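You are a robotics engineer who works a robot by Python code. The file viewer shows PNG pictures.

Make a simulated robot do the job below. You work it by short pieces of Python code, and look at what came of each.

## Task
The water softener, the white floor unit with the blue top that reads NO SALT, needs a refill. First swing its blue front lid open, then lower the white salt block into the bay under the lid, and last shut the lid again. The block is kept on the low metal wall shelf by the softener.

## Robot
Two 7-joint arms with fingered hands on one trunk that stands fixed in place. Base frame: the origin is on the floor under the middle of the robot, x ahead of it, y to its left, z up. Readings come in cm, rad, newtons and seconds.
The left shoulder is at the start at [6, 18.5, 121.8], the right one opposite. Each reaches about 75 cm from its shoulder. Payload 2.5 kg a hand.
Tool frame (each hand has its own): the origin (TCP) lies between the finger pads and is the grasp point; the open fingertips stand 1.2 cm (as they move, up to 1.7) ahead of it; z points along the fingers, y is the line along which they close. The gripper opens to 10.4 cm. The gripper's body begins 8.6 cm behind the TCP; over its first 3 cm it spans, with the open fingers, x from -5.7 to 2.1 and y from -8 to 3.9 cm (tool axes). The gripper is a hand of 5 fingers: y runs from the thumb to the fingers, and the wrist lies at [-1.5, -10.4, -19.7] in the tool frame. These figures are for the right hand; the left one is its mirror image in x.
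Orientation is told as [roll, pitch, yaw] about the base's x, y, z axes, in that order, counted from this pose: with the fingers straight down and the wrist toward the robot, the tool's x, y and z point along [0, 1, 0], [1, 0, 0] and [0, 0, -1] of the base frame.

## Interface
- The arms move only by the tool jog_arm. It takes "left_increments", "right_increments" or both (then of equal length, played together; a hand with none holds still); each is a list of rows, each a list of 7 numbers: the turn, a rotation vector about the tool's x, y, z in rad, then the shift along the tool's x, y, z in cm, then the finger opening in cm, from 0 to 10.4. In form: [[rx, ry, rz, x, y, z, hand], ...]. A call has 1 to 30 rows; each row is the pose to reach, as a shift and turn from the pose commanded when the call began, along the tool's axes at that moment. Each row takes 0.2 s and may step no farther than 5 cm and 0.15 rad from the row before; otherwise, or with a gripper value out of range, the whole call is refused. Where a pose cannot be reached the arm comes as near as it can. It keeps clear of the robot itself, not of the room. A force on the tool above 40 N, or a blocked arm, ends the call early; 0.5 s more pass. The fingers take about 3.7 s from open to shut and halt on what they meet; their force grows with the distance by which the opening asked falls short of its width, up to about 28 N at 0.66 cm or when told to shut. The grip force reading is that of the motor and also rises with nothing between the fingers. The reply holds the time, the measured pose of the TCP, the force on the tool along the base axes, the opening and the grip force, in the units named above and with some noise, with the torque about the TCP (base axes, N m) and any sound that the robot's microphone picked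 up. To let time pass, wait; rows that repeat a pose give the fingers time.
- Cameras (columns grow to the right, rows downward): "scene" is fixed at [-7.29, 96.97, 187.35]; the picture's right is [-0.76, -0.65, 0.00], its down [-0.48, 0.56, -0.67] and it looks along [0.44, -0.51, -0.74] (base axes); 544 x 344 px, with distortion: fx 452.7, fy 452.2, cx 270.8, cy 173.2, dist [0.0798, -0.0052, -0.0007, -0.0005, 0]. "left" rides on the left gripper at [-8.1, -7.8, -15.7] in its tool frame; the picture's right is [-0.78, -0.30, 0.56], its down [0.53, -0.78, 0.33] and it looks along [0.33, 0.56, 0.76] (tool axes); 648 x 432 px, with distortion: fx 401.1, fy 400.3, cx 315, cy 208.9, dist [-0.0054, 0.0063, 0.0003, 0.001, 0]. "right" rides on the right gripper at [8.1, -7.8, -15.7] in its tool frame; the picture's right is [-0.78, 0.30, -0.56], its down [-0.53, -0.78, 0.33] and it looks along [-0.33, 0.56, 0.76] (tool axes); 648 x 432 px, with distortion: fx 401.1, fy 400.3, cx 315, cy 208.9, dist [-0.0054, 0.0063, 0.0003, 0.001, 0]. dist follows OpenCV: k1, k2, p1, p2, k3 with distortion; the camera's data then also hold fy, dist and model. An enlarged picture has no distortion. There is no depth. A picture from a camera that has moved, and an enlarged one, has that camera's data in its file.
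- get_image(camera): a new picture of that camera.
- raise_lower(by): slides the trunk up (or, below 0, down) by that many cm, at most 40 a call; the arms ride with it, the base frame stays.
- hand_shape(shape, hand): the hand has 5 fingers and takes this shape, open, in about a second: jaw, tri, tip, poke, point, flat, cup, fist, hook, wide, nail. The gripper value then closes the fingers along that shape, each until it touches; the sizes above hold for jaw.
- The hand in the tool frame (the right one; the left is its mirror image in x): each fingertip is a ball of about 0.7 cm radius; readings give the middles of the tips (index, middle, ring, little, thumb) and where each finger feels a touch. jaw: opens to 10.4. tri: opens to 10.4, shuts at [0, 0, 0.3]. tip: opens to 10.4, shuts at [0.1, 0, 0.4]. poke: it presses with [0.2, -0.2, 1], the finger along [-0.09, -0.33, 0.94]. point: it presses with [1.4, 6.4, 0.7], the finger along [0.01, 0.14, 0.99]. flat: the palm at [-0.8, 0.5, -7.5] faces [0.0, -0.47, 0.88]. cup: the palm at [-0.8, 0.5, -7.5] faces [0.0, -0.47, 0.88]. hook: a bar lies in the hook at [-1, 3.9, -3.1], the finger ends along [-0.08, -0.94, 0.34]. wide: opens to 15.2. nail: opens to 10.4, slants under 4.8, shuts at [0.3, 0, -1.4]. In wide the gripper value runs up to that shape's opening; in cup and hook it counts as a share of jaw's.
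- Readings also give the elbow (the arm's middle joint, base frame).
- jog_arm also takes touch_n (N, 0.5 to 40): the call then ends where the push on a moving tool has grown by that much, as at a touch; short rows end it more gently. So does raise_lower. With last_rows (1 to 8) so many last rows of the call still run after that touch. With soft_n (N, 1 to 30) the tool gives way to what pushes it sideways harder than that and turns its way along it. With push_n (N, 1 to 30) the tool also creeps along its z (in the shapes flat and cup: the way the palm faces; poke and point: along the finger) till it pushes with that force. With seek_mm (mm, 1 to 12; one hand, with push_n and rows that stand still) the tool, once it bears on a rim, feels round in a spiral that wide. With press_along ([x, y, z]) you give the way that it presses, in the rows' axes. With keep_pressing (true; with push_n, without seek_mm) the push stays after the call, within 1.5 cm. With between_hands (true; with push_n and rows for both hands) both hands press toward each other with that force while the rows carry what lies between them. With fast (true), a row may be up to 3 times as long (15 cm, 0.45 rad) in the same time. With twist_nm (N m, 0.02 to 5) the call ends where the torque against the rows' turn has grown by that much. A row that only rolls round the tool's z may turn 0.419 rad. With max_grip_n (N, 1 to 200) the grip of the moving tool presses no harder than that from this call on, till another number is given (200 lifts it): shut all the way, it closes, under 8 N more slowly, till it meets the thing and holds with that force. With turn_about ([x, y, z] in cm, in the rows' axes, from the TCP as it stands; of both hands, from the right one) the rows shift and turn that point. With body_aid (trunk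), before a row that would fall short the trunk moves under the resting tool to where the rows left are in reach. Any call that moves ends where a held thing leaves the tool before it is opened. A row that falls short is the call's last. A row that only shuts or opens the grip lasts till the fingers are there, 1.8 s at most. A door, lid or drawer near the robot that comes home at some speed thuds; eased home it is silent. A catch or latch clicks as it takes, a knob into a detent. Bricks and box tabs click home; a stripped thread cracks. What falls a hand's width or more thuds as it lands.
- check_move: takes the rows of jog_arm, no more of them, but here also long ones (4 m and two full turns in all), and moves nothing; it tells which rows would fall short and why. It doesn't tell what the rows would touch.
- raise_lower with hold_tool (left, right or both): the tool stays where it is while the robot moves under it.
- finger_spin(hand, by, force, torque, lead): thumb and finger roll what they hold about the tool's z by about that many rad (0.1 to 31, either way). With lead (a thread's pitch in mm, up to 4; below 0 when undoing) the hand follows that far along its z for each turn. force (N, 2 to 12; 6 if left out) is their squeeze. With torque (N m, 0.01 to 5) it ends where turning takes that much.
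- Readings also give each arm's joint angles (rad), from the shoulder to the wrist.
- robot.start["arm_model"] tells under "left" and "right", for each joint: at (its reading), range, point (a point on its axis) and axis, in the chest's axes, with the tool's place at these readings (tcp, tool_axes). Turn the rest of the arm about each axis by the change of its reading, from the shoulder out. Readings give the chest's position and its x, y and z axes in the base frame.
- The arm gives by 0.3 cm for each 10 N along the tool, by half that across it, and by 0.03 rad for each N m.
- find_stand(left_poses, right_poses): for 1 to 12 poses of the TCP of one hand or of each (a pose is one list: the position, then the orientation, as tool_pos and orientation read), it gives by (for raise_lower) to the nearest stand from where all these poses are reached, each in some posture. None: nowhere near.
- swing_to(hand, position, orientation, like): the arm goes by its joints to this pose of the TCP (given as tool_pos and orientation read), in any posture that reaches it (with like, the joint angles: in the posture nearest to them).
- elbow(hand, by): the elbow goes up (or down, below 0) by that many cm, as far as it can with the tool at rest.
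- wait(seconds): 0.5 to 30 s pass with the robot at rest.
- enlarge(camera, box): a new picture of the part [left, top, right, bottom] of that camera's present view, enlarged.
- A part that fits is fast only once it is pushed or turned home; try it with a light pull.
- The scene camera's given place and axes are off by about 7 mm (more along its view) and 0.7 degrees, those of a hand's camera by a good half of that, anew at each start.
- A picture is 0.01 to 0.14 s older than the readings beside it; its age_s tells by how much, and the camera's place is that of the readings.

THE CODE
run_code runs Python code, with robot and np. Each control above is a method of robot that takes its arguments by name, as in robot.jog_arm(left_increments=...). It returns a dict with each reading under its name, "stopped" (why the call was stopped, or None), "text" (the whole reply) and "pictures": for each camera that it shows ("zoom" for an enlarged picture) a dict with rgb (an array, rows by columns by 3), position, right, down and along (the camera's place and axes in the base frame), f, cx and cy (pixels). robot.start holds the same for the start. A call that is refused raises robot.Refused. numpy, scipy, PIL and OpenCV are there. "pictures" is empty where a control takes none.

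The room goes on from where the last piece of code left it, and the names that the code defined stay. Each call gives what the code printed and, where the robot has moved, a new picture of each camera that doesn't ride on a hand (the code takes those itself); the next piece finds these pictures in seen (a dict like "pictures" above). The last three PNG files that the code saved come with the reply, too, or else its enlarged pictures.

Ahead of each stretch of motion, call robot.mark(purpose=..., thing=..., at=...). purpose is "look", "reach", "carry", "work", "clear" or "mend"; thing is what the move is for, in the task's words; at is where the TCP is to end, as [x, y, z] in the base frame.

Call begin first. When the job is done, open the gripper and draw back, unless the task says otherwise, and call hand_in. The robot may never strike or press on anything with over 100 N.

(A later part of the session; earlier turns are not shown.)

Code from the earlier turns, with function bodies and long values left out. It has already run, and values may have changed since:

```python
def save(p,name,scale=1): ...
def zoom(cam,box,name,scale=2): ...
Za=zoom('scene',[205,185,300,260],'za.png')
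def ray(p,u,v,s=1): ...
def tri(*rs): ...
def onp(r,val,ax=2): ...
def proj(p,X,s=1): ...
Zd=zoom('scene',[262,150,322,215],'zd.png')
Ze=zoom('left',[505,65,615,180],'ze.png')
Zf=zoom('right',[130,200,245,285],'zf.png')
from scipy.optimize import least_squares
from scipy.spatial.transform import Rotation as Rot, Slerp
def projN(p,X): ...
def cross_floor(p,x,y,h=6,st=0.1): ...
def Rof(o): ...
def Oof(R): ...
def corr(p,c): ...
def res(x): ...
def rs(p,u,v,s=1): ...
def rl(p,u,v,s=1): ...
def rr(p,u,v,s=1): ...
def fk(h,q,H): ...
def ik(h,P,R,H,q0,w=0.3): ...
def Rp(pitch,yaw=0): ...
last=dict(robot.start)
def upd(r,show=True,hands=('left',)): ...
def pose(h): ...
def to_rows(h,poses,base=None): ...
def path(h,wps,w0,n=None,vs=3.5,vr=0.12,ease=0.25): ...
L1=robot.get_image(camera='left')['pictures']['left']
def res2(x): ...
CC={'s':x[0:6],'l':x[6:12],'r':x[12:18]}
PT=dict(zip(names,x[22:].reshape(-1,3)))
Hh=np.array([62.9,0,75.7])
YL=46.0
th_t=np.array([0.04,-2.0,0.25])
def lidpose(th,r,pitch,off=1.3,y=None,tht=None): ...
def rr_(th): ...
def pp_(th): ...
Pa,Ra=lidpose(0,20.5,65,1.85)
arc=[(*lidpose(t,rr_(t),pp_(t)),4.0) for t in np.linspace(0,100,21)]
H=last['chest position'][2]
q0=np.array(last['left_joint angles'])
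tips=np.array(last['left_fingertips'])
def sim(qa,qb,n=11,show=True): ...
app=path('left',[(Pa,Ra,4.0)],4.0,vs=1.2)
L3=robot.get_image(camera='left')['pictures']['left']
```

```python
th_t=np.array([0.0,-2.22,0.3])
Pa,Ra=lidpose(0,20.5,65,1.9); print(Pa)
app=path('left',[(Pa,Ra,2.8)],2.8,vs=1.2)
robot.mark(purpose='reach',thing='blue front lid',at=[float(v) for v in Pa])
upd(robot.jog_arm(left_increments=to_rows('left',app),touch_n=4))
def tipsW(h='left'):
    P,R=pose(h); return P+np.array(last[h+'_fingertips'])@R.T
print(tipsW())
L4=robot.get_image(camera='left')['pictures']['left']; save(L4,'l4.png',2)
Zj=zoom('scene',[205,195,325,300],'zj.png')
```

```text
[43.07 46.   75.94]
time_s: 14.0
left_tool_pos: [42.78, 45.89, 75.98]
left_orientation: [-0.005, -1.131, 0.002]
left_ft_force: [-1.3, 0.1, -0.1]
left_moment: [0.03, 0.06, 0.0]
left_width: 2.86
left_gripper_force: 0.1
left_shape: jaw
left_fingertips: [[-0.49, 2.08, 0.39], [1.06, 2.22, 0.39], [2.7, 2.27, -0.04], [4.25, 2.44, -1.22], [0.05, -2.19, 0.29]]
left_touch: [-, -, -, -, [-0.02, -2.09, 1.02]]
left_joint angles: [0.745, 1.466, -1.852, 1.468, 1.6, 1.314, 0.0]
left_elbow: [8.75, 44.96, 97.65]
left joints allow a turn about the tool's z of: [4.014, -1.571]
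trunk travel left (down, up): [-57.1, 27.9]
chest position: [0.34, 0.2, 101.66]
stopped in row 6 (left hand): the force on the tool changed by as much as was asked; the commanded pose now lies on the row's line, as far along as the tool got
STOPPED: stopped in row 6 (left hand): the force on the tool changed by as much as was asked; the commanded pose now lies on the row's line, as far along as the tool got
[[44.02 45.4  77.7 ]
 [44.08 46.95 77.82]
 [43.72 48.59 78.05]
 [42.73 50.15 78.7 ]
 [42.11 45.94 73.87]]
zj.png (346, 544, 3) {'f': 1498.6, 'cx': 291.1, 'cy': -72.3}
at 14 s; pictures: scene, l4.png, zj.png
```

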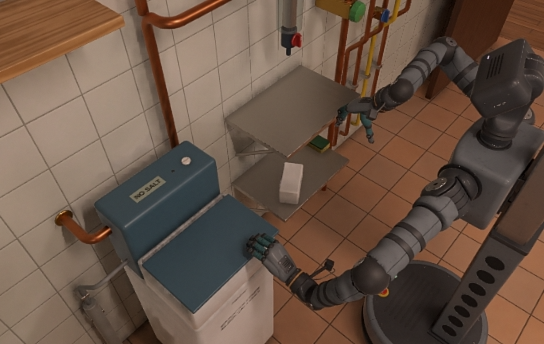

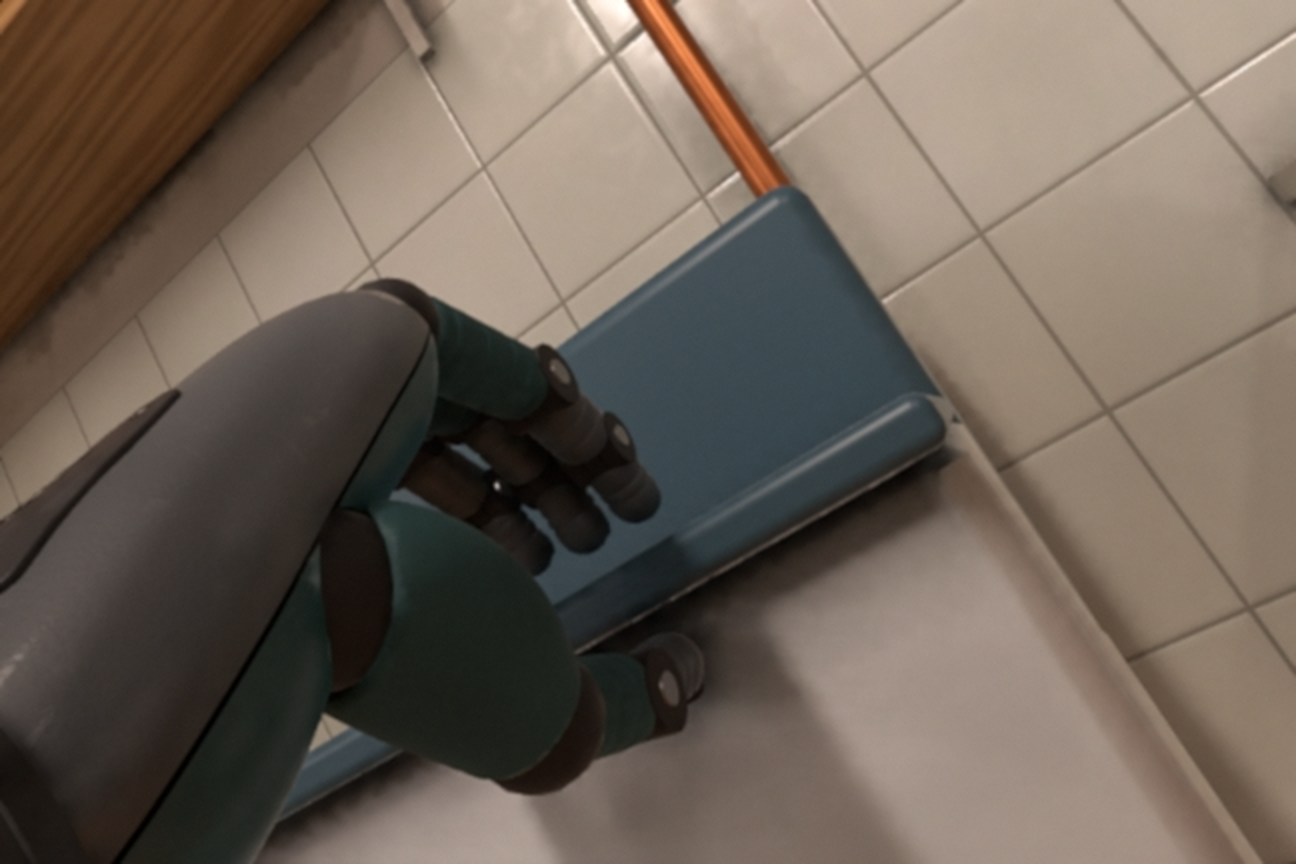

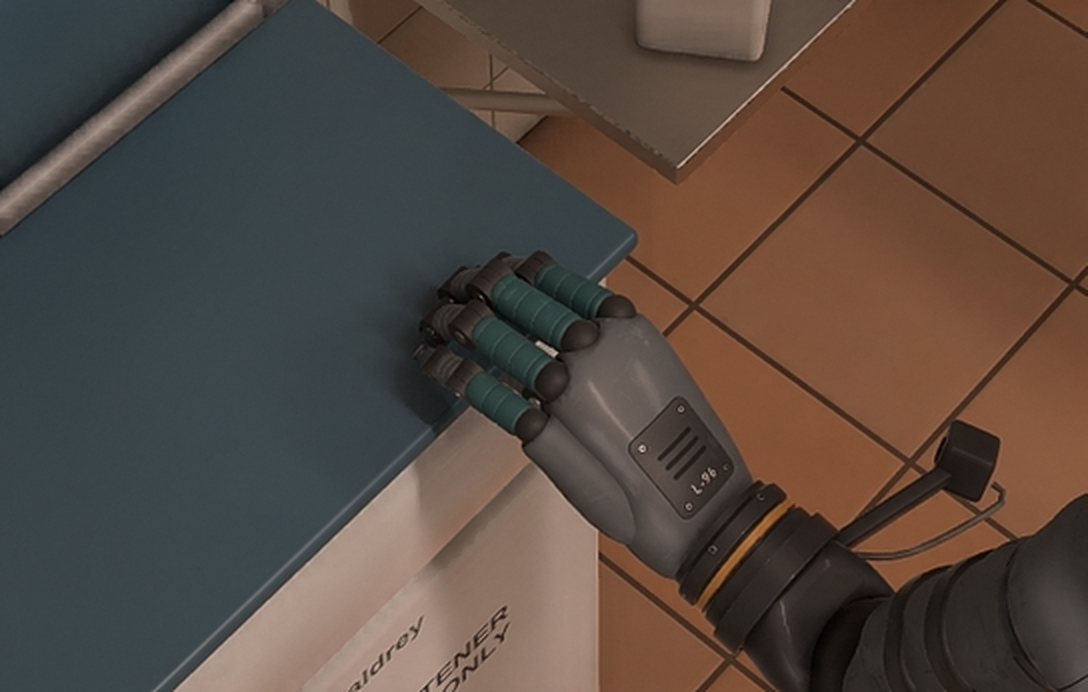

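```python
Hh=np.array([62.6,0,75.7])
def eased(n,ease=0.25):
    t=np.linspace(0,1,401); v=np.minimum(1,np.minimum(t,1-t)/ease+0.08); c=np.r_[0,np.cumsum((v[1:]+v[:-1])/2)]; c/=c[-1]
    return np.interp(np.arange(1,n+1)/n,t,c)
arc=[(*lidpose(0,20.58,65,1.5),2.8)]+[(*lidpose(t,rr_(t)+(0.08 if t<6 else 0),pp_(t)),2.8) for t in 82*eased(22)]
robot.mark(purpose='work',thing='blue front lid',at=[float(v) for v in arc[-1][0]])
upd(robot.jog_arm(left_increments=to_rows('left',arc)))
print(tipsW())
L5=robot.get_image(camera='left')['pictures']['left']; save(L5,'l5.png',2)
Zm=zoom('scene',[100,120,300,330],'zm.png')
```

```text
time_s: 19.0
left_tool_pos: [60.34, 45.95, 95.15]
left_orientation: [-0.001, -0.669, 0.001]
left_ft_force: [-1.4, 0.0, 0.6]
left_moment: [0.0, 0.01, 0.0]
left_width: 2.84
left_gripper_force: 0.0
left_shape: jaw
left_fingertips: [[-0.49, 2.08, 0.39], [1.17, 2.24, 0.36], [2.7, 2.27, -0.04], [4.25, 2.44, -1.22], [0.05, -2.19, 0.29]]
left_touch: [-, -, -, -, [0.06, -1.61, 0.75]]
left_joint angles: [1.117, 1.281, -0.85, 1.297, 1.475, -0.49, -0.108]
left_elbow: [14.96, 43.97, 98.72]
left joints allow a turn about the tool's z of: [0.0, 0.0]
trunk travel left (down, up): [-57.1, 27.9]
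chest position: [0.35, 0.25, 101.69]
STOPPED: None
[[62.21 45.46 96.13]
 [62.32 47.12 96.26]
 [62.09 48.65 96.59]
 [61.5  50.2  97.62]
 [58.8  46.   93.56]]
zm.png (346, 544, 3) {'f': 749.6, 'cx': 387.3, 'cy': 87.9}
at 19 s; pictures: scene, l5.png, zm.png
```

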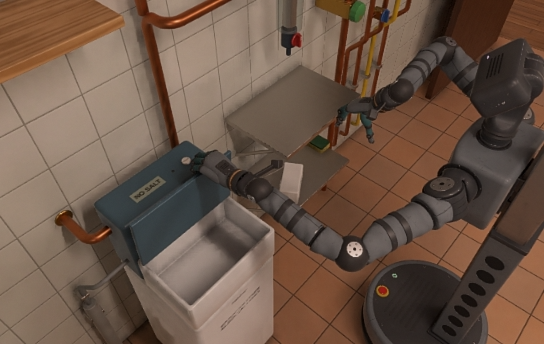

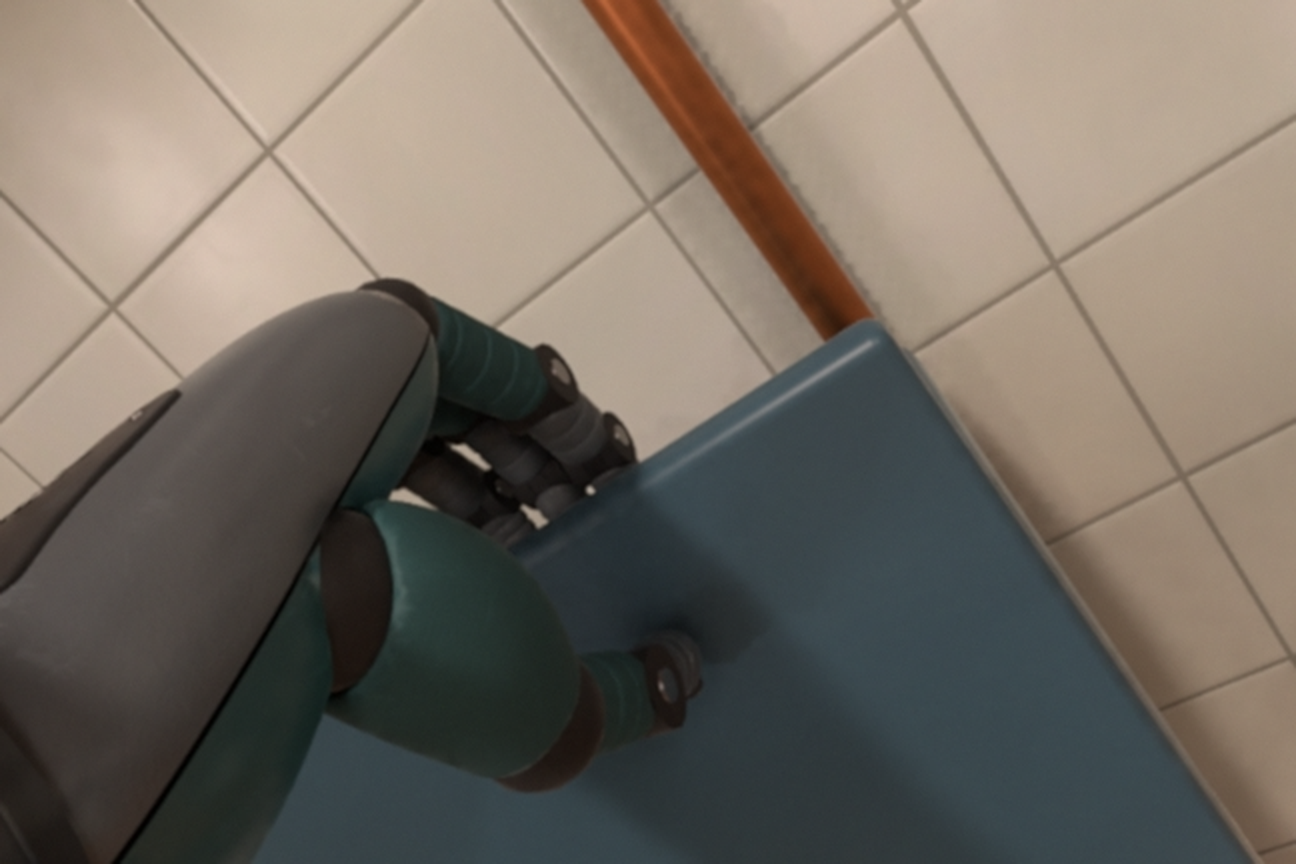

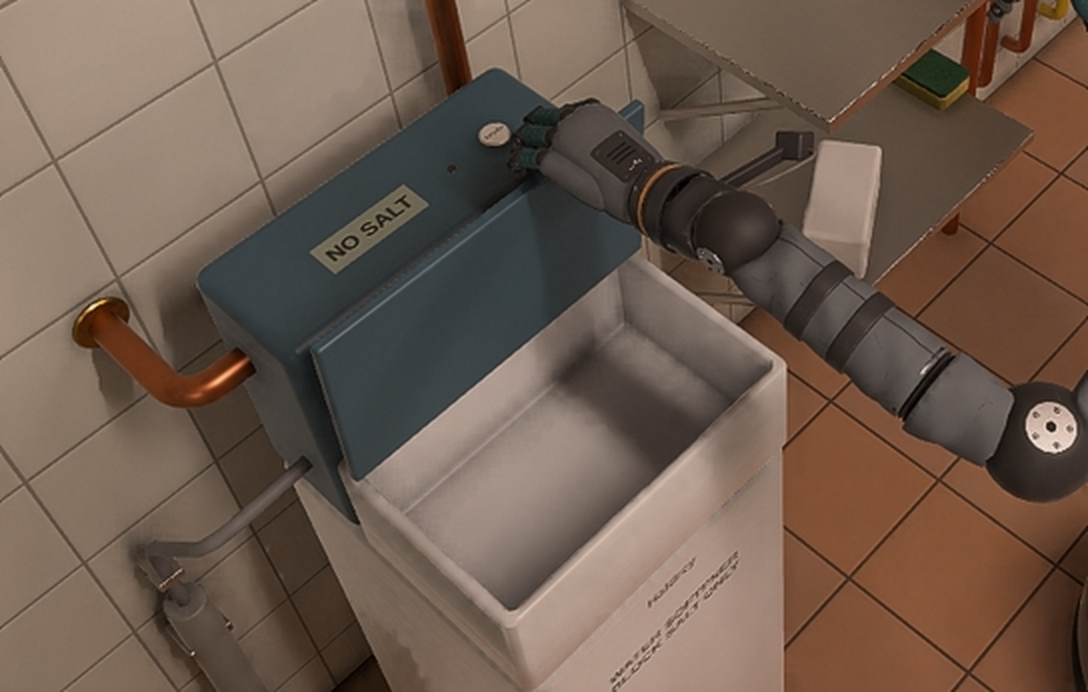

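```python
print('lid corner',onp(rl(L5,872,330,2),38.2,1),onp(rs(Zm,638,103,2),38.2,1),onp(rs(Zm,316,344,2),71.8,1))
def rr_(th): return np.interp(th,[0,5,30,60,100,110],[20.5,20.5,19.7,18.8,17.4,17.2])
def pp_(th): return np.interp(th,[0,100,110],[65,32,31])
arc=[(*lidpose(t,rr_(t),pp_(t)),2.8) for t in np.linspace(82,106,17)[1:]]
print(robot.check_move(left_increments=to_rows('left',arc))['text'])
robot.mark(purpose='work',thing='blue front lid',at=[float(v) for v in lidpose(100,rr_(100),pp_(100))[0]])
upd(robot.jog_arm(left_increments=to_rows('left',arc),touch_n=3.5))
T=tipsW(); print(T)
v=T[4]-Hh; print('angle',np.degrees(np.arctan2(v[2],-v[0])+np.arcsin(1.3/np.hypot(v[0],v[2]))))
L6=robot.get_image(camera='left')['pictures']['left']; save(L6,'l6.png',2)
Zn=zoom('scene',[100,120,300,330],'zn.png')
```

```text
lid corner [62.27 38.2  96.25] [59.92 38.2  97.37] [59.33 71.8  98.96]
every row is in reach
left fingertips at the last pose, as now bent (base frame): [[69.8, 45.4, 94.8], [69.9, 47.1, 94.9], [69.7, 48.7, 95.2], [69.3, 50.2, 96.3], [66.1, 46.0, 92.7]]
time_s: 21.5
left_tool_pos: [64.16, 45.92, 94.8]
left_orientation: [0.003, -0.584, -0.008]
left_ft_force: [-2.7, -0.5, 1.2]
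left_moment: [0.0, 0.01, -0.02]
left_width: 2.79
left_gripper_force: 0.0
left_shape: jaw
left_fingertips: [[-0.49, 2.08, 0.39], [1.17, 2.24, 0.36], [2.7, 2.27, -0.04], [4.25, 2.44, -1.22], [0.02, -2.32, 0.38]]
left_touch: [-, -, -, -, [-0.05, -1.78, 0.68]]
left_joint angles: [1.283, 1.056, -0.848, 0.997, 1.452, -0.665, -0.279]
left_elbow: [20.42, 41.1, 98.89]
left joints allow a turn about the tool's z of: [0.349, 0.0]
trunk travel left (down, up): [-57.2, 27.8]
chest position: [0.35, 0.24, 101.68]
stopped in row 10 (left hand): the force on the tool changed by as much as was asked; the commanded pose now lies on the row's line, as far along as the tool got
STOPPED: stopped in row 10 (left hand): the force on the tool changed by as much as was asked; the commanded pose now lies on the row's line, as far along as the tool got
[[66.11 45.42 95.62]
 [66.23 47.07 95.74]
 [66.05 48.6  96.09]
 [65.55 50.16 97.17]
 [62.43 45.95 93.2 ]]
angle 93.71640393189544
zn.png (346, 544, 3) {'f': 749.6, 'cx': 387.3, 'cy': 87.9}
at 22 s; pictures: scene, l6.png, zn.png
```

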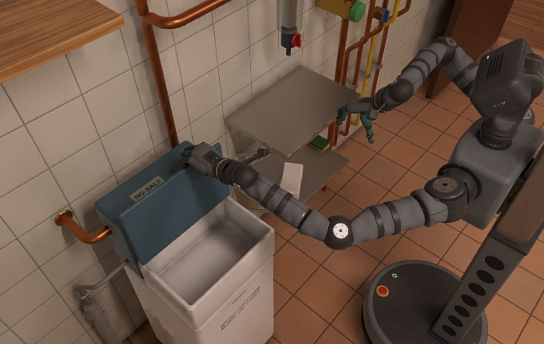

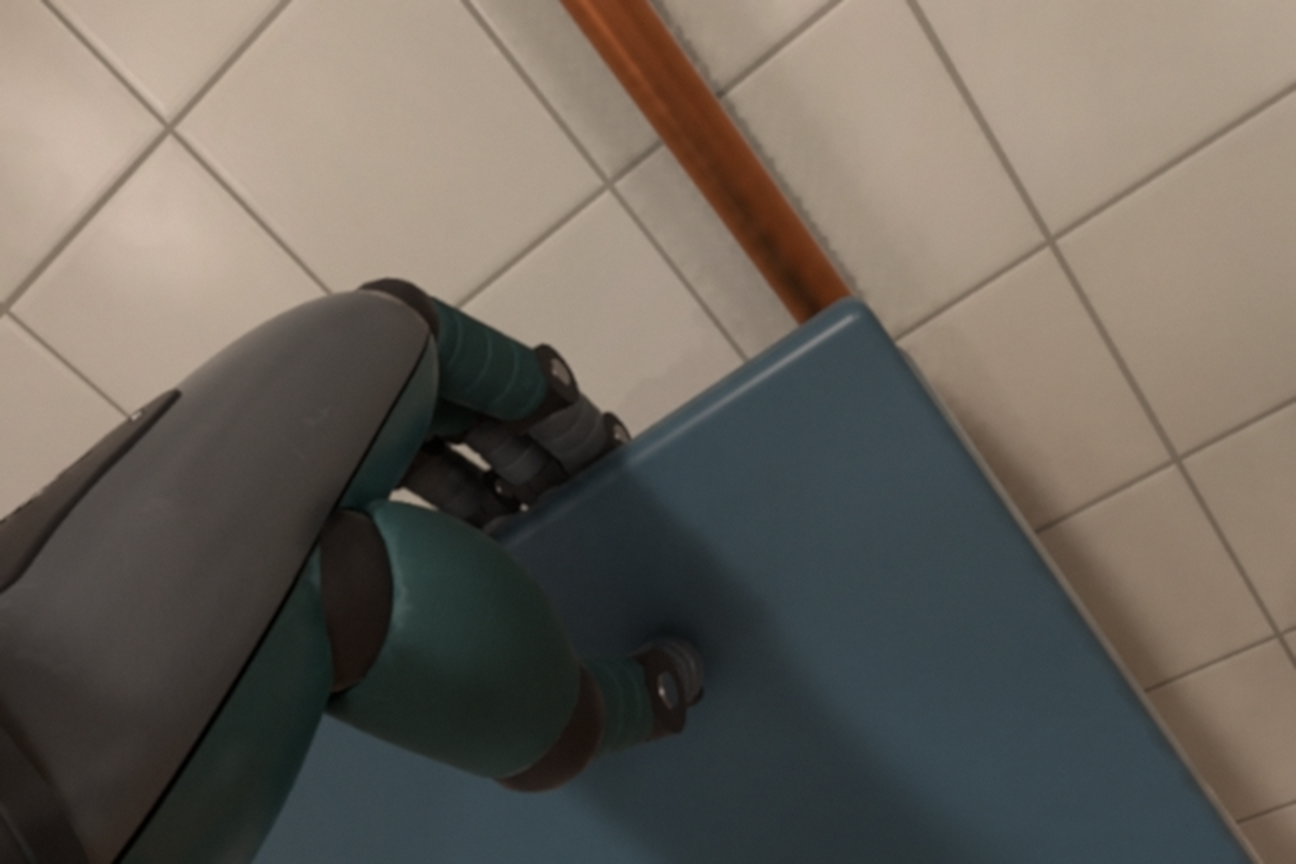

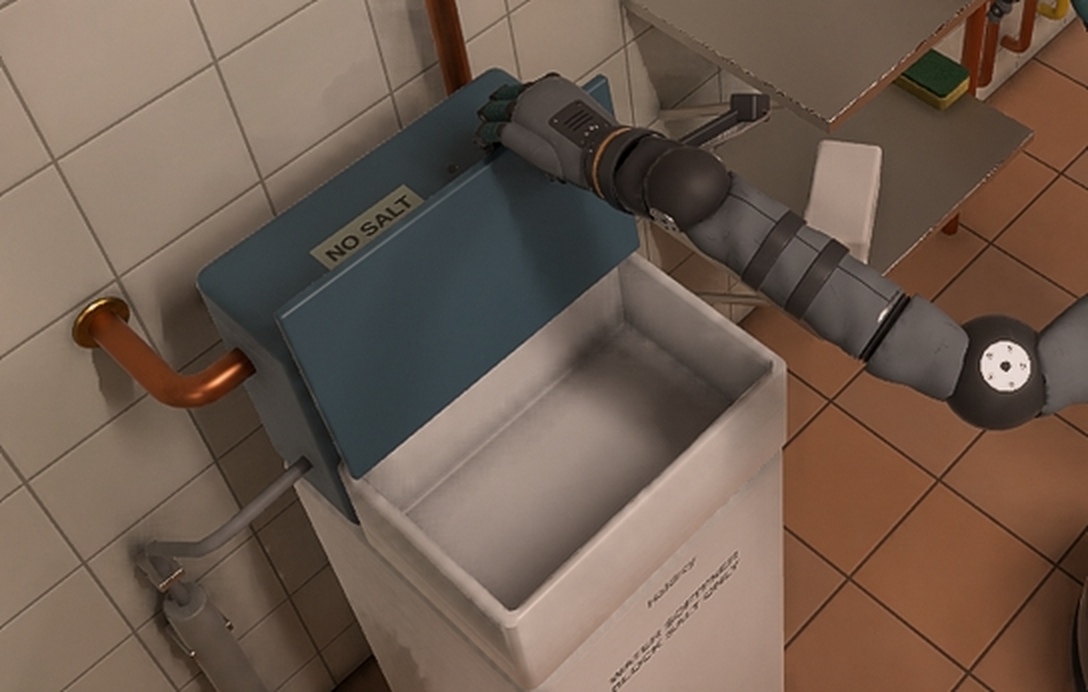

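```python
Popen,Ropen=pose('left'); qopen=np.array(last['left_joint angles']); Topen=tipsW()
tgt=Popen+[-0.3,0,2.6]
ps=[(Popen+[-0.1,0,0.0],Ropen,3.6),(Popen+[-0.2,0,0.4],Ropen,4.3),(Popen+[-0.3,0,1.1],Ropen,5.0),(Popen+[-0.3,0,1.9],Ropen,5.5),(tgt,Ropen,6.0)]
robot.mark(purpose='clear',thing='blue front lid',at=[float(v) for v in tgt])
upd(robot.jog_arm(left_increments=to_rows('left',ps)))
print(tipsW())
L7=robot.get_image(camera='left')['pictures']['left']; save(L7,'l7.png',2)
Zo=zoom('scene',[100,120,300,330],'zo.png')
Zp=zoom('scene',[135,190,285,325],'zp.png')
```

```text
time_s: 23.6
left_tool_pos: [63.91, 45.69, 97.46]
left_orientation: [0.002, -0.588, -0.004]
left_ft_force: [0.4, -0.3, -0.4]
left_moment: [-0.01, 0.01, 0.0]
left_width: 5.74
left_gripper_force: 0.1
left_shape: jaw
left_fingertips: [[-0.55, 3.73, 0.44], [1.04, 3.73, 0.4], [2.76, 3.73, 0.03], [4.24, 3.95, -1.16], [-0.01, -3.73, 0.27]]
left_joint angles: [1.347, 1.056, -0.841, 1.002, 1.419, -0.73, -0.251]
left_elbow: [20.42, 41.24, 99.57]
left joints allow a turn about the tool's z of: [0.349, -1.745]
trunk travel left (down, up): [-57.2, 27.8]
chest position: [0.43, 0.22, 101.75]
STOPPED: None
[[ 67.26  45.13  99.16]
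 [ 67.24  46.72  99.2 ]
 [ 67.04  48.44  99.51]
 [ 66.57  49.92 100.62]
 [ 60.96  45.69  95.17]]
zo.png (346, 544, 3) {'f': 749.6, 'cx': 387.3, 'cy': 87.9}
zp.png (346, 544, 3) {'f': 1167.6, 'cx': 427.4, 'cy': -43.3}
at 24 s; pictures: scene, l7.png, zo.png, zp.png
```

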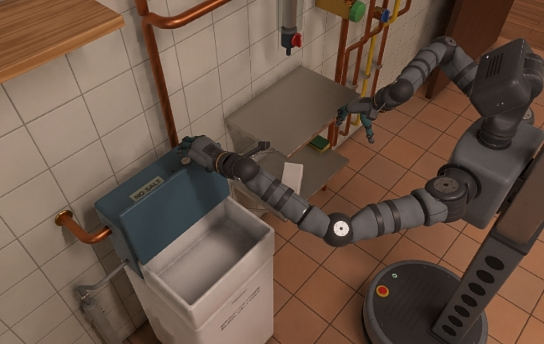

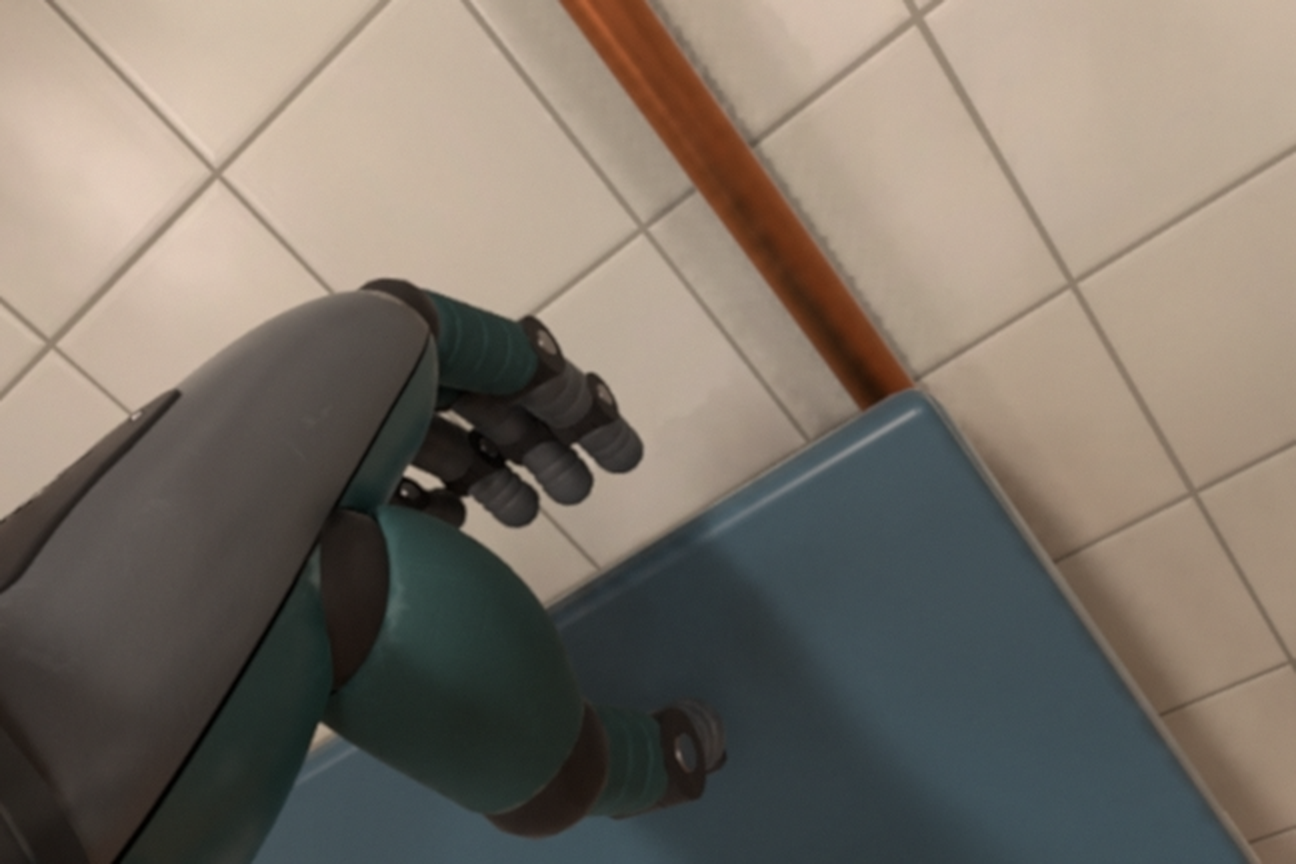

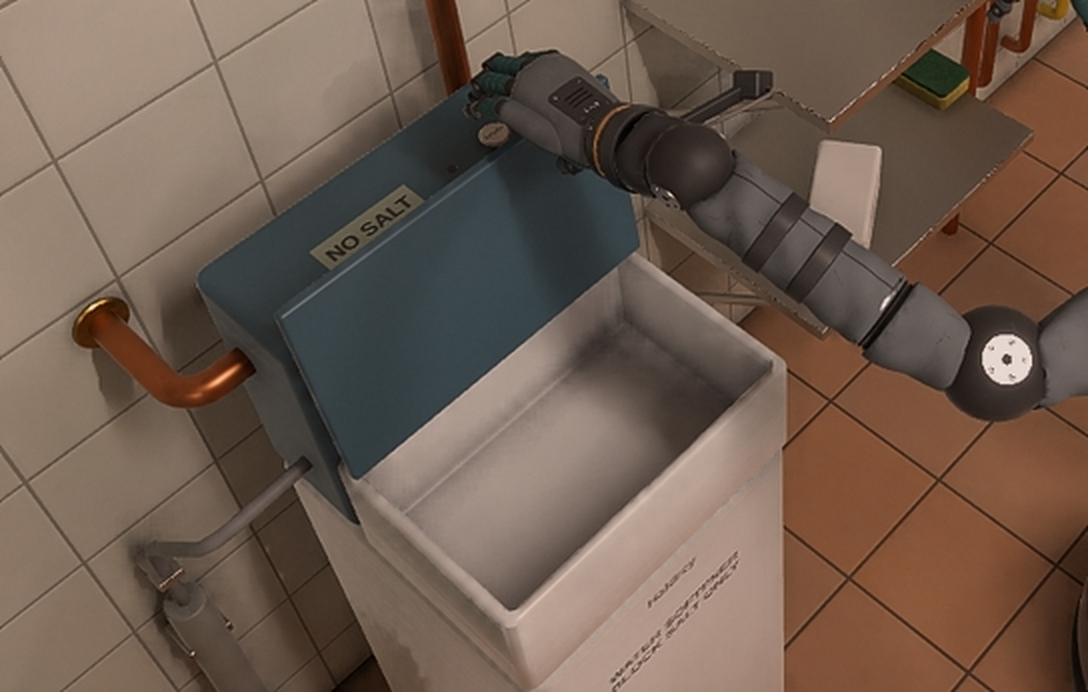

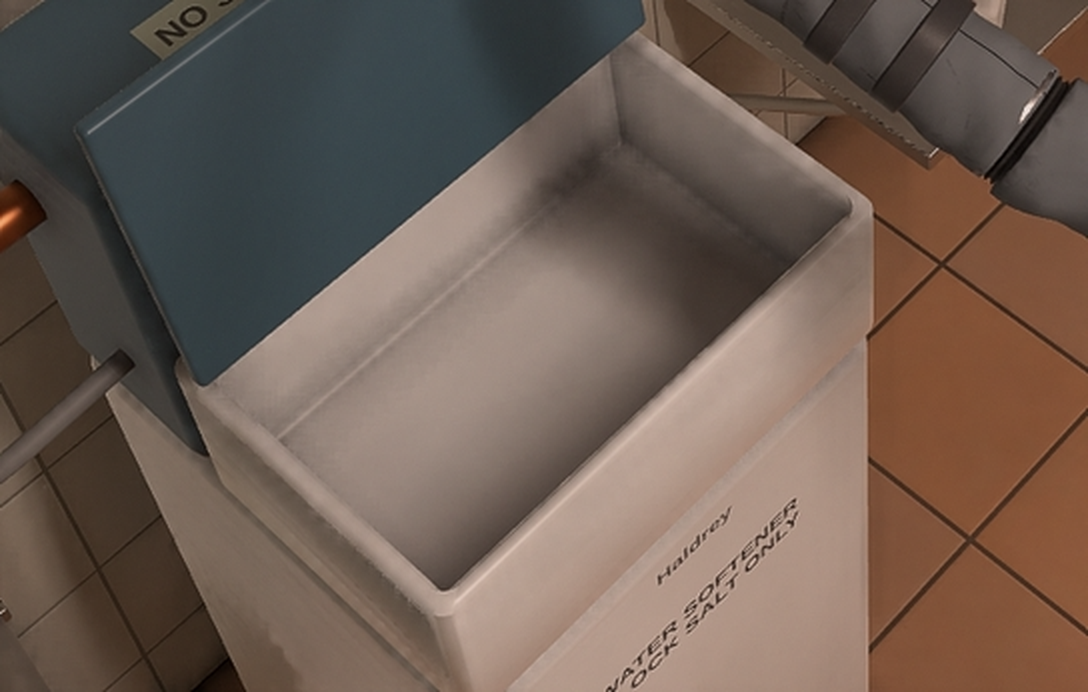

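```python
zr=74.9
print('inner FR',onp(rs(Zp,853,203,2),zr),'inner FL',onp(rs(Zp,443,592,2),zr),'outer FL',onp(rs(Zp,440,618,2),zr),'outer FR',onp(rs(Zp,873,203,2),zr),'lid bottom',onp(rs(Zp,203,386,2),75.5),onp(rs(Zp,644,28,2),75.5))
for yy in (39.2,39.5): print('inner BR top',onp(rs(Zp,613,60,2),yy,1),'bottom',onp(rs(Zp,621,143,2),yy,1))
for xx in (63.5,64.2): print('floor line',onp(rs(Zp,621,143,2),xx,0),onp(rs(Zp,284,435,2),xx,0))
Bc=(PT['A']+PT['B']+PT['C']+PT['D'])/4; la=(PT['A']+PT['B']-PT['C']-PT['D'])/2; print(Bc,np.degrees(np.arctan2(-la[0],la[1])),np.linalg.norm(la))
def Rg(yaw,tilt,pitch=0): return Rot.from_euler('z',yaw,degrees=True).as_matrix()@Rot.from_euler('x',-tilt,degrees=True).as_matrix()@Rp(pitch)
wr=np.array([1.5,-10.4,-19.7])
for tilt in (18,22,26):
    print('tilt',tilt,'wrist off',Rg(32,tilt)@wr)
    q=np.array(last['left_joint angles'])
    for P,yaw,Hc in [([47,14,88],32,101.7),([64,3,55],32,68),([66.3,1.3,46.5],32,68),([47,16,52],32,68),([53.5,51,83],24,95),([53.5,51,67],24,95)]:
        q,e1,e2=ik('left',np.array(P),Rg(yaw,tilt),Hc,q); pts=fk('left',q,Hc)[2]; print(P,q,round(e1,2),'elbow',pts[3],'wrist',pts[5])
```

```text
inner FR [44.26 39.08 74.9 ] inner FL [44.42 71.03 74.9 ] outer FL [43.48 72.08 74.9 ] outer FR [43.38 38.32 74.9 ] lid bottom [63.02 71.64 75.5 ] [62.31 37.98 75.5 ]
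inner BR top [64.24 39.2  71.88] bottom [64.62 39.2  62.68]
inner BR top [63.87 39.5  72.48] bottom [64.24 39.5  63.33]
floor line [63.5  40.09 64.62] [63.5  68.18 64.83]
floor line [64.2  39.53 63.41] [64.2  67.9  63.62]
[66.43  1.31 49.25] 31.04144378780526 15.371826492950264
tilt 18 wrist off [-12.8    0.86  18.27]
[47, 14, 88] [ 1.46  0.87 -1.25  2.14  0.93 -1.67  1.82] 0.0 elbow [ 24.98  37.95 100.26] wrist [ 34.16  14.85 106.3 ]
[64, 3, 55] [ 1.58  0.17 -1.37  1.03  0.88 -1.37  1.52] 0.0 elbow [33.04 21.35 68.84] wrist [51.16  3.85 73.29]
[66.3, 1.3, 46.5] [ 1.45  0.03 -1.43  0.76  0.8  -1.15  1.51] 0.0 elbow [33.01 17.51 65.04] wrist [53.46  2.15 64.79]
[47, 16, 52] [ 1.55  0.97 -1.46  2.16  0.93 -1.5   1.85] 0.0 elbow [23.   39.76 68.02] wrist [34.16 16.85 70.3 ]
[53.5, 51, 83] [ 1.5   1.16 -1.1   0.82  1.52 -1.17  0.12] 0.0 elbow [18.67 42.58 95.08] wrist [ 40.9   53.62 101.29]
[53.5, 51, 67] [ 1.04  1.1  -1.05  0.75  1.72 -0.79 -0.04] 0.0 elbow [18.46 41.94 89.08] wrist [40.9  53.63 85.29]
tilt 22 wrist off [-13.47   1.93  17.7 ]
[47, 14, 88] [ 1.35  0.9  -1.15  2.18  0.89 -1.64  1.82] 0.0 elbow [24.07 38.63 98.68] wrist [ 33.5   15.92 105.73]
[64, 3, 55] [ 1.52  0.22 -1.29  1.12  0.81 -1.36  1.55] 0.0 elbow [32.87 22.69 67.43] wrist [50.49  4.92 72.73]
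[66.3, 1.3, 46.5] [ 1.4   0.1  -1.36  0.87  0.73 -1.14  1.56] 0.0 elbow [32.86 19.25 63.85] wrist [52.79  3.21 64.23]
[47, 16, 52] [ 1.44  1.02 -1.36  2.2   0.88 -1.47  1.86] 0.0 elbow [21.94 40.51 66.51] wrist [33.5  17.91 69.73]
[53.5, 51, 83] [ 1.42  1.14 -0.95  0.77  1.51 -1.2   0.09] 0.0 elbow [18.9  42.45 94.32] wrist [ 40.38  54.77 100.72]
[53.5, 51, 67] [ 0.97  1.06 -0.85  0.67  1.72 -0.85 -0.12] 0.0 elbow [18.79 41.46 88.02] wrist [40.39 54.77 84.72]
tilt 26 wrist off [-14.11   2.96  17.05]
[47, 14, 88] [ 1.25  0.93 -1.05  2.22  0.84 -1.6   1.82] 0.0 elbow [23.05 39.21 97.16] wrist [ 32.85  16.95 105.07]
[64, 3, 55] [ 1.46  0.26 -1.21  1.19  0.75 -1.34  1.58] 0.0 elbow [32.6  23.8  65.89] wrist [49.85  5.95 72.07]
[66.3, 1.3, 46.5] [ 1.34  0.15 -1.29  0.96  0.66 -1.12  1.6 ] 0.0 elbow [32.54 20.64 62.48] wrist [52.15  4.24 63.57]
[47, 16, 52] [ 1.33  1.06 -1.25  2.23  0.83 -1.42  1.86] 0.0 elbow [20.79 41.15 65.1 ] wrist [32.85 18.94 69.07]
[53.5, 51, 83] [ 1.35  1.12 -0.8   0.72  1.5  -1.23  0.05] 0.0 elbow [19.22 42.24 93.63] wrist [ 39.89  55.88 100.07]
[53.5, 51, 67] [ 0.93  1.01 -0.66  0.57  1.69 -0.92 -0.21] 0.0 elbow [19.46 40.8  87.2 ] wrist [39.89 55.88 84.07]
at 24 s; pictures: none, as the robot has not moved
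```

```python
RG=Rg(31,20)
P,R=pose('left')
sl=Slerp([0,1],Rot.from_matrix([R,RG]))
pl=path('left',[([57,42,99],sl(0.2).as_matrix(),7.5),([48,14,89],RG,10.4)],6.0,n=16)
pr=path('right',[([34,-27,93],Rp(0,15),10.4)],10.4,n=16)
print(robot.check_move(left_increments=to_rows('left',pl),right_increments=to_rows('right',pr))['text'])
for p in pl: print(p[0],round(p[2],1))
```

```text
every row is in reach
left fingertips at the last pose, as now bent (base frame): [[51.6, 15.6, 88.8], [50.7, 16.9, 88.2], [49.9, 18.3, 88.0], [49.1, 20.0, 88.7], [44.9, 12.3, 88.7]]
right fingertips at the last pose, as now bent (base frame): [[39.3, -25.0, 92.7], [39.8, -26.6, 92.6], [40.3, -28.3, 93.0], [40.4, -29.8, 94.9], [28.1, -28.6, 92.8]]
[63.36 45.48 97.62] 6.1
[62.01 44.95 98.01] 6.4
[59.93 44.04 98.53] 6.8
[57.6  42.59 98.96] 7.3
[56.01 40.76 98.97] 7.8
[54.58 38.72 98.78] 8.2
[53.23 36.48 98.42] 8.6
[52.   34.03 97.86] 9.0
[50.9  31.37 97.08] 9.3
[49.95 28.5  96.08] 9.6
[49.16 25.41 94.84] 9.9
[48.56 22.09 93.32] 10.1
[48.2  18.83 91.69] 10.3
[48.04 16.32 90.33] 10.4
[48.   14.69 89.4 ] 10.4
[48. 14. 89.] 10.4
at 24 s; pictures: scene
```

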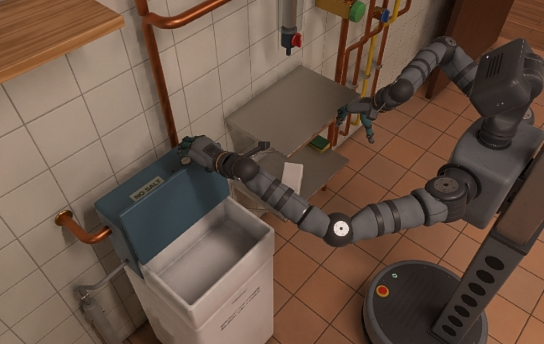

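```python
robot.mark(purpose='reach',thing='white salt block',at=[48,14,56])
r=upd(robot.jog_arm(left_increments=to_rows('left',pl),right_increments=to_rows('right',pr)),hands=('left','right'))
L8=robot.get_image(camera='left')['pictures']['left']; save(L8,'l8.png',2)
if r['stopped'] is None and np.linalg.norm(pose('left')[0]-[48,14,89])<1.5:
    upd(robot.raise_lower(by=-33))
    L9=robot.get_image(camera='left')['pictures']['left']; save(L9,'l9.png',2)
    R9=robot.get_image(camera='right')['pictures']['right']; save(R9,'r9.png',2)
```

```text
time_s: 27.9
left_tool_pos: [48.1, 14.31, 89.18]
left_orientation: [-0.345, 0.0, 0.538]
left_ft_force: [-1.2, -0.5, -0.1]
left_moment: [0.03, 0.03, 0.02]
left_width: 10.31
left_gripper_force: 0.0
left_shape: jaw
left_fingertips: [[-0.66, 5.73, 0.24], [1.07, 5.92, 0.37], [2.9, 5.88, 0.08], [4.25, 5.48, -1.74], [-0.07, -5.88, 0.21]]
left_joint angles: [1.339, 0.848, -1.056, 2.11, 0.906, -1.707, 1.703]
left_elbow: [25.15, 37.52, 98.3]
right_tool_pos: [33.78, -27.21, 92.98]
right_orientation: [-0.001, 0.002, 0.259]
right_ft_force: [0.0, -0.4, 0.2]
right_moment: [0.04, 0.01, 0.02]
right_width: 10.38
right_gripper_force: 0.1
right_shape: jaw
right_fingertips: [[0.52, 5.81, 0.33], [-1.06, 5.85, 0.37], [-2.76, 5.89, -0.05], [-4.32, 5.69, -1.87], [-0.07, -5.92, 0.22]]
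right_joint angles: [1.817, 1.653, -1.265, 2.323, -1.484, 1.398, -2.69]
right_elbow: [5.86, -45.83, 102.06]
left joints allow a turn about the tool's z of: [4.189, -2.094]
right joints allow a turn about the tool's z of: [5.76, -0.175]
trunk travel left (down, up): [-57.2, 27.8]
chest position: [0.29, -0.12, 101.59]
STOPPED: None
time_s: 32.1
left_tool_pos: [47.91, 14.32, 56.27]
left_orientation: [-0.345, 0.0, 0.538]
left_ft_force: [0.6, -1.0, 0.7]
left_moment: [0.0, 0.01, 0.02]
left_width: 10.31
left_gripper_force: 0.1
left_shape: jaw
left_fingertips: [[-0.66, 5.73, 0.24], [1.07, 5.92, 0.37], [2.9, 5.88, 0.08], [4.25, 5.48, -1.74], [-0.07, -5.88, 0.21]]
left_joint angles: [1.326, 0.846, -1.047, 2.11, 0.897, -1.705, 1.696]
left_elbow: [24.93, 37.45, 65.24]
trunk travel left (down, up): [-24.2, 60.8]
chest position: [0.16, -0.05, 68.71]
STOPPED: None
at 32 s; pictures: scene, l8.png, l9.png, r9.png
```

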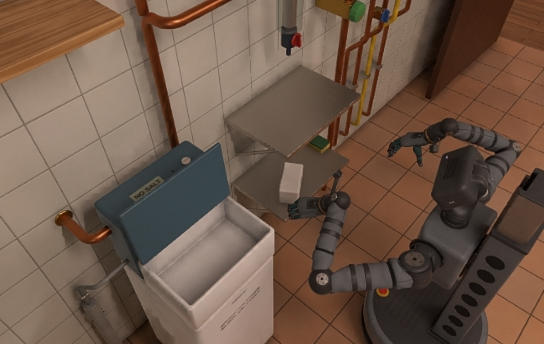

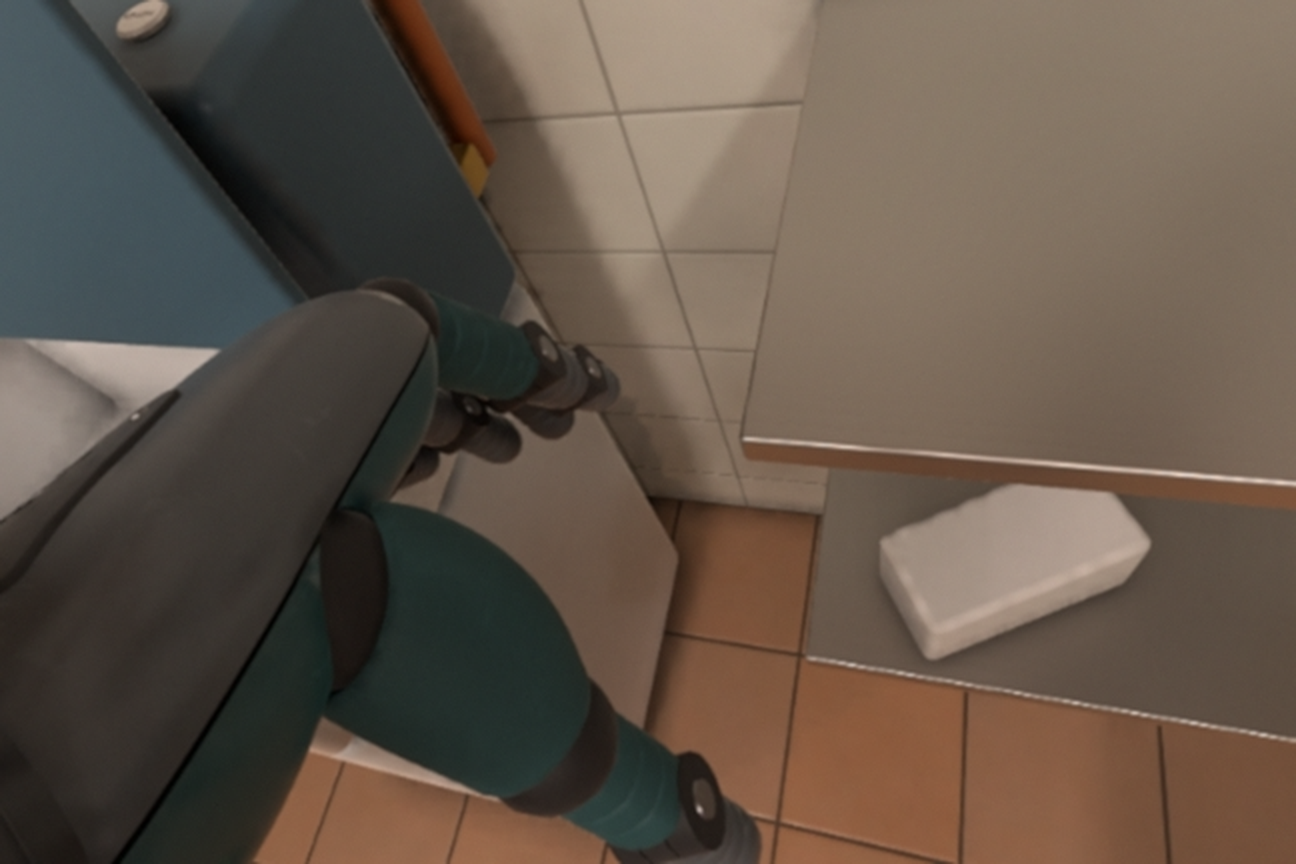

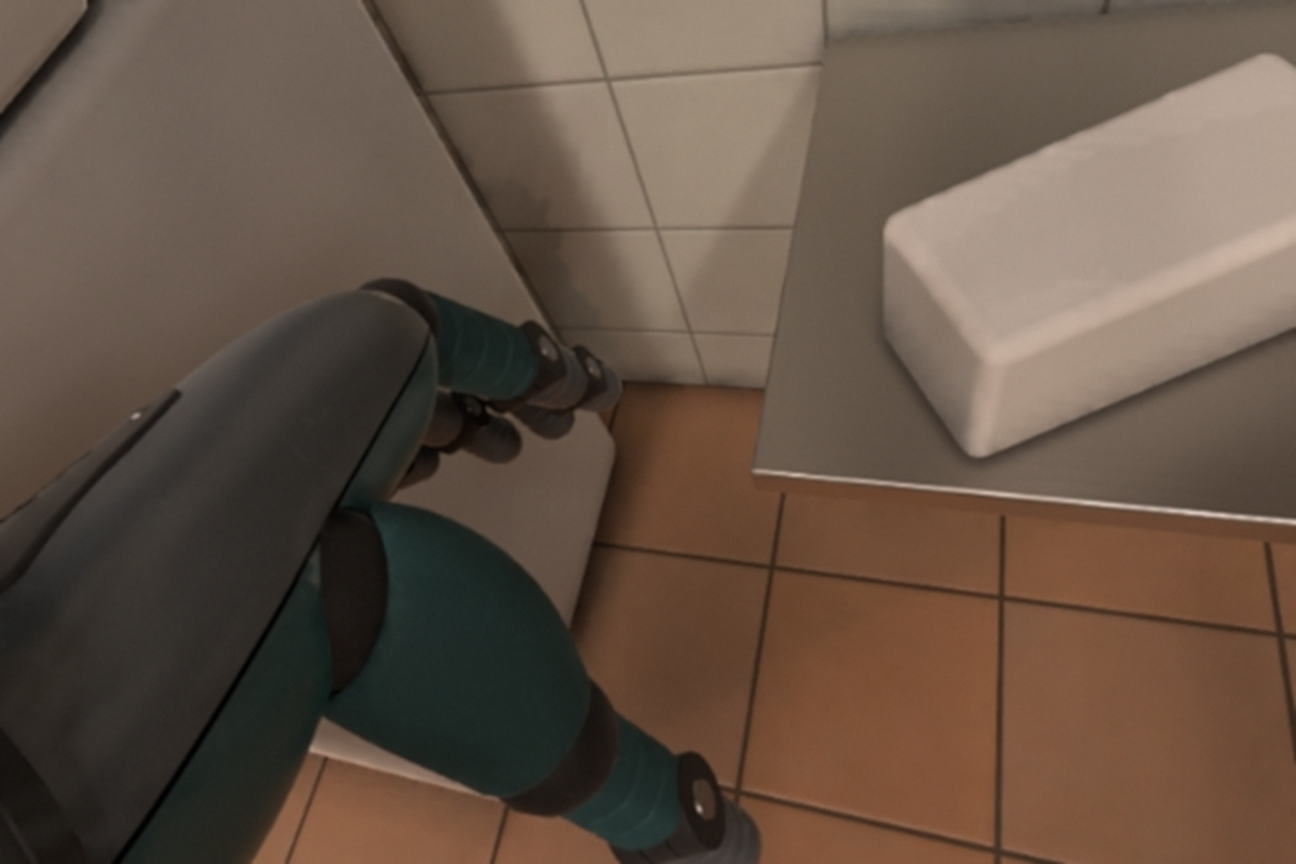

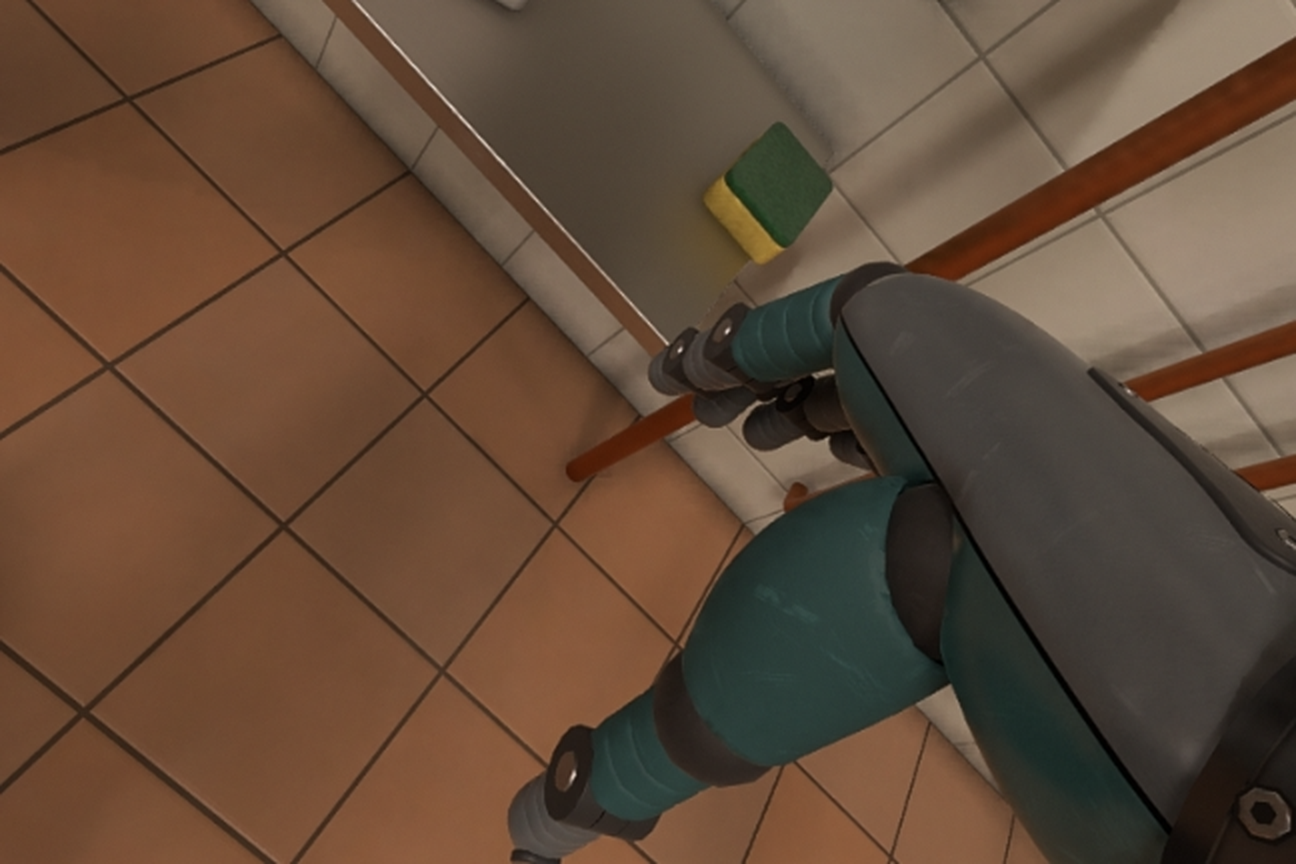

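```python
sil=[('l',L9,[(884,240),(884,320),(920,388),(960,446),(978,457),(1100,411),(1280,335),(900,211),(1050,145),(1200,81),(1268,54),(1290,69)]),
('l',L8,[(880,550),(882,580),(905,622),(934,659),(1020,627),(1120,586),(1150,544),(1125,507),(900,528),(990,491)]),
('l',L1,[(1005,175),(1018,212),(1060,228),(1105,236),(1150,160),(1200,70),(1199,25),(1150,16),(1100,14),(1050,95)]),
('s',Zd,[(403,440),(404,540),(500,567),(598,577),(635,380),(660,170),(570,140),(475,131),(432,290)]),
('l',Ze,[(362,580),(400,695),(530,742),(668,779),(830,520),(960,290),(958,165),(800,115),(665,97),(500,345)]),
('r',Zf,[(500,213),(750,217),(1098,520),(1020,620),(700,667),(300,684),(230,640),(218,360),(265,272)])]
def raybox(o,d,c,Rb,hs,rad):
    t0=(c-o)@d; t=t0+np.linspace(-12,12,1201); Q=(o+t[:,None]*d-c)@Rb; q=np.abs(Q)-(hs-rad)
    return (np.linalg.norm(np.maximum(q,0),axis=1)+np.minimum(q.max(1),0)).min()-rad
def fitblock(sil,x0):
    def f(x):
        c=x[:3];Rb=Rot.from_euler('z',x[3],degrees=True).as_matrix();hs=x[4:7]/2; r=[[(x[7]-.7)/.2]]
        for k,(nm,p,pts) in enumerate(sil):
            e=x[8+2*k:10+2*k]; q=corr(corr(p,CC[nm]),np.r_[0,0,0,e*.003,0]); r.append(e)
            r.append([raybox(*ray(q,u,v,2),c,Rb,hs,x[7])/.1 for u,v in pts])
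        return np.concatenate(r)
    s=least_squares(f,np.r_[x0,np.zeros(2*len(sil))],diff_step=None,loss='soft_l1'); print(s.cost,s.x); return s.x[:8]
BX=fitblock(sil,[66.4,1.3,45.6,31,7.6,15.6,7.5,.7])
print('usFL',tri(rl(L8,744,438,2),rs(Zd,494,73,2),rl(Ze,113,311,2)),'under',tri(rl(L8,747,459,2),rs(Zd,494,110,2),rl(Ze,130,360,2)))
print('lsFL',tri(rl(L8,807,657,2),rl(L9,754,471,2),rs(Za,846,327,2)))
print('cam offset',L9['position']-pose('left')[0])
Zq=zoom('scene',[270,145,370,235],'zq.png')
```

```text
9.867288146509255 [66.48  1.24 45.64 31.32  7.91 15.97  7.95  0.73  0.16 -1.22 -0.91  1.5   0.32  0.59  0.11 -0.14  0.63 -0.13  0.05 -0.03]
usFL (array([57.95, 14.73, 77.72]), array([0.21, 0.02, 0.18])) under (array([57.82, 14.81, 76.14]), array([0.17, 0.01, 0.16]))
lsFL (array([58.18, 14.94, 41.37]), array([0.31, 0.18, 0.19]))
cam offset [-5.43 -5.95 17.46]
zq.png (346, 544, 3) {'f': 1737.5, 'cx': 83.7, 'cy': 108.3}
at 32 s; pictures: zq.png
```

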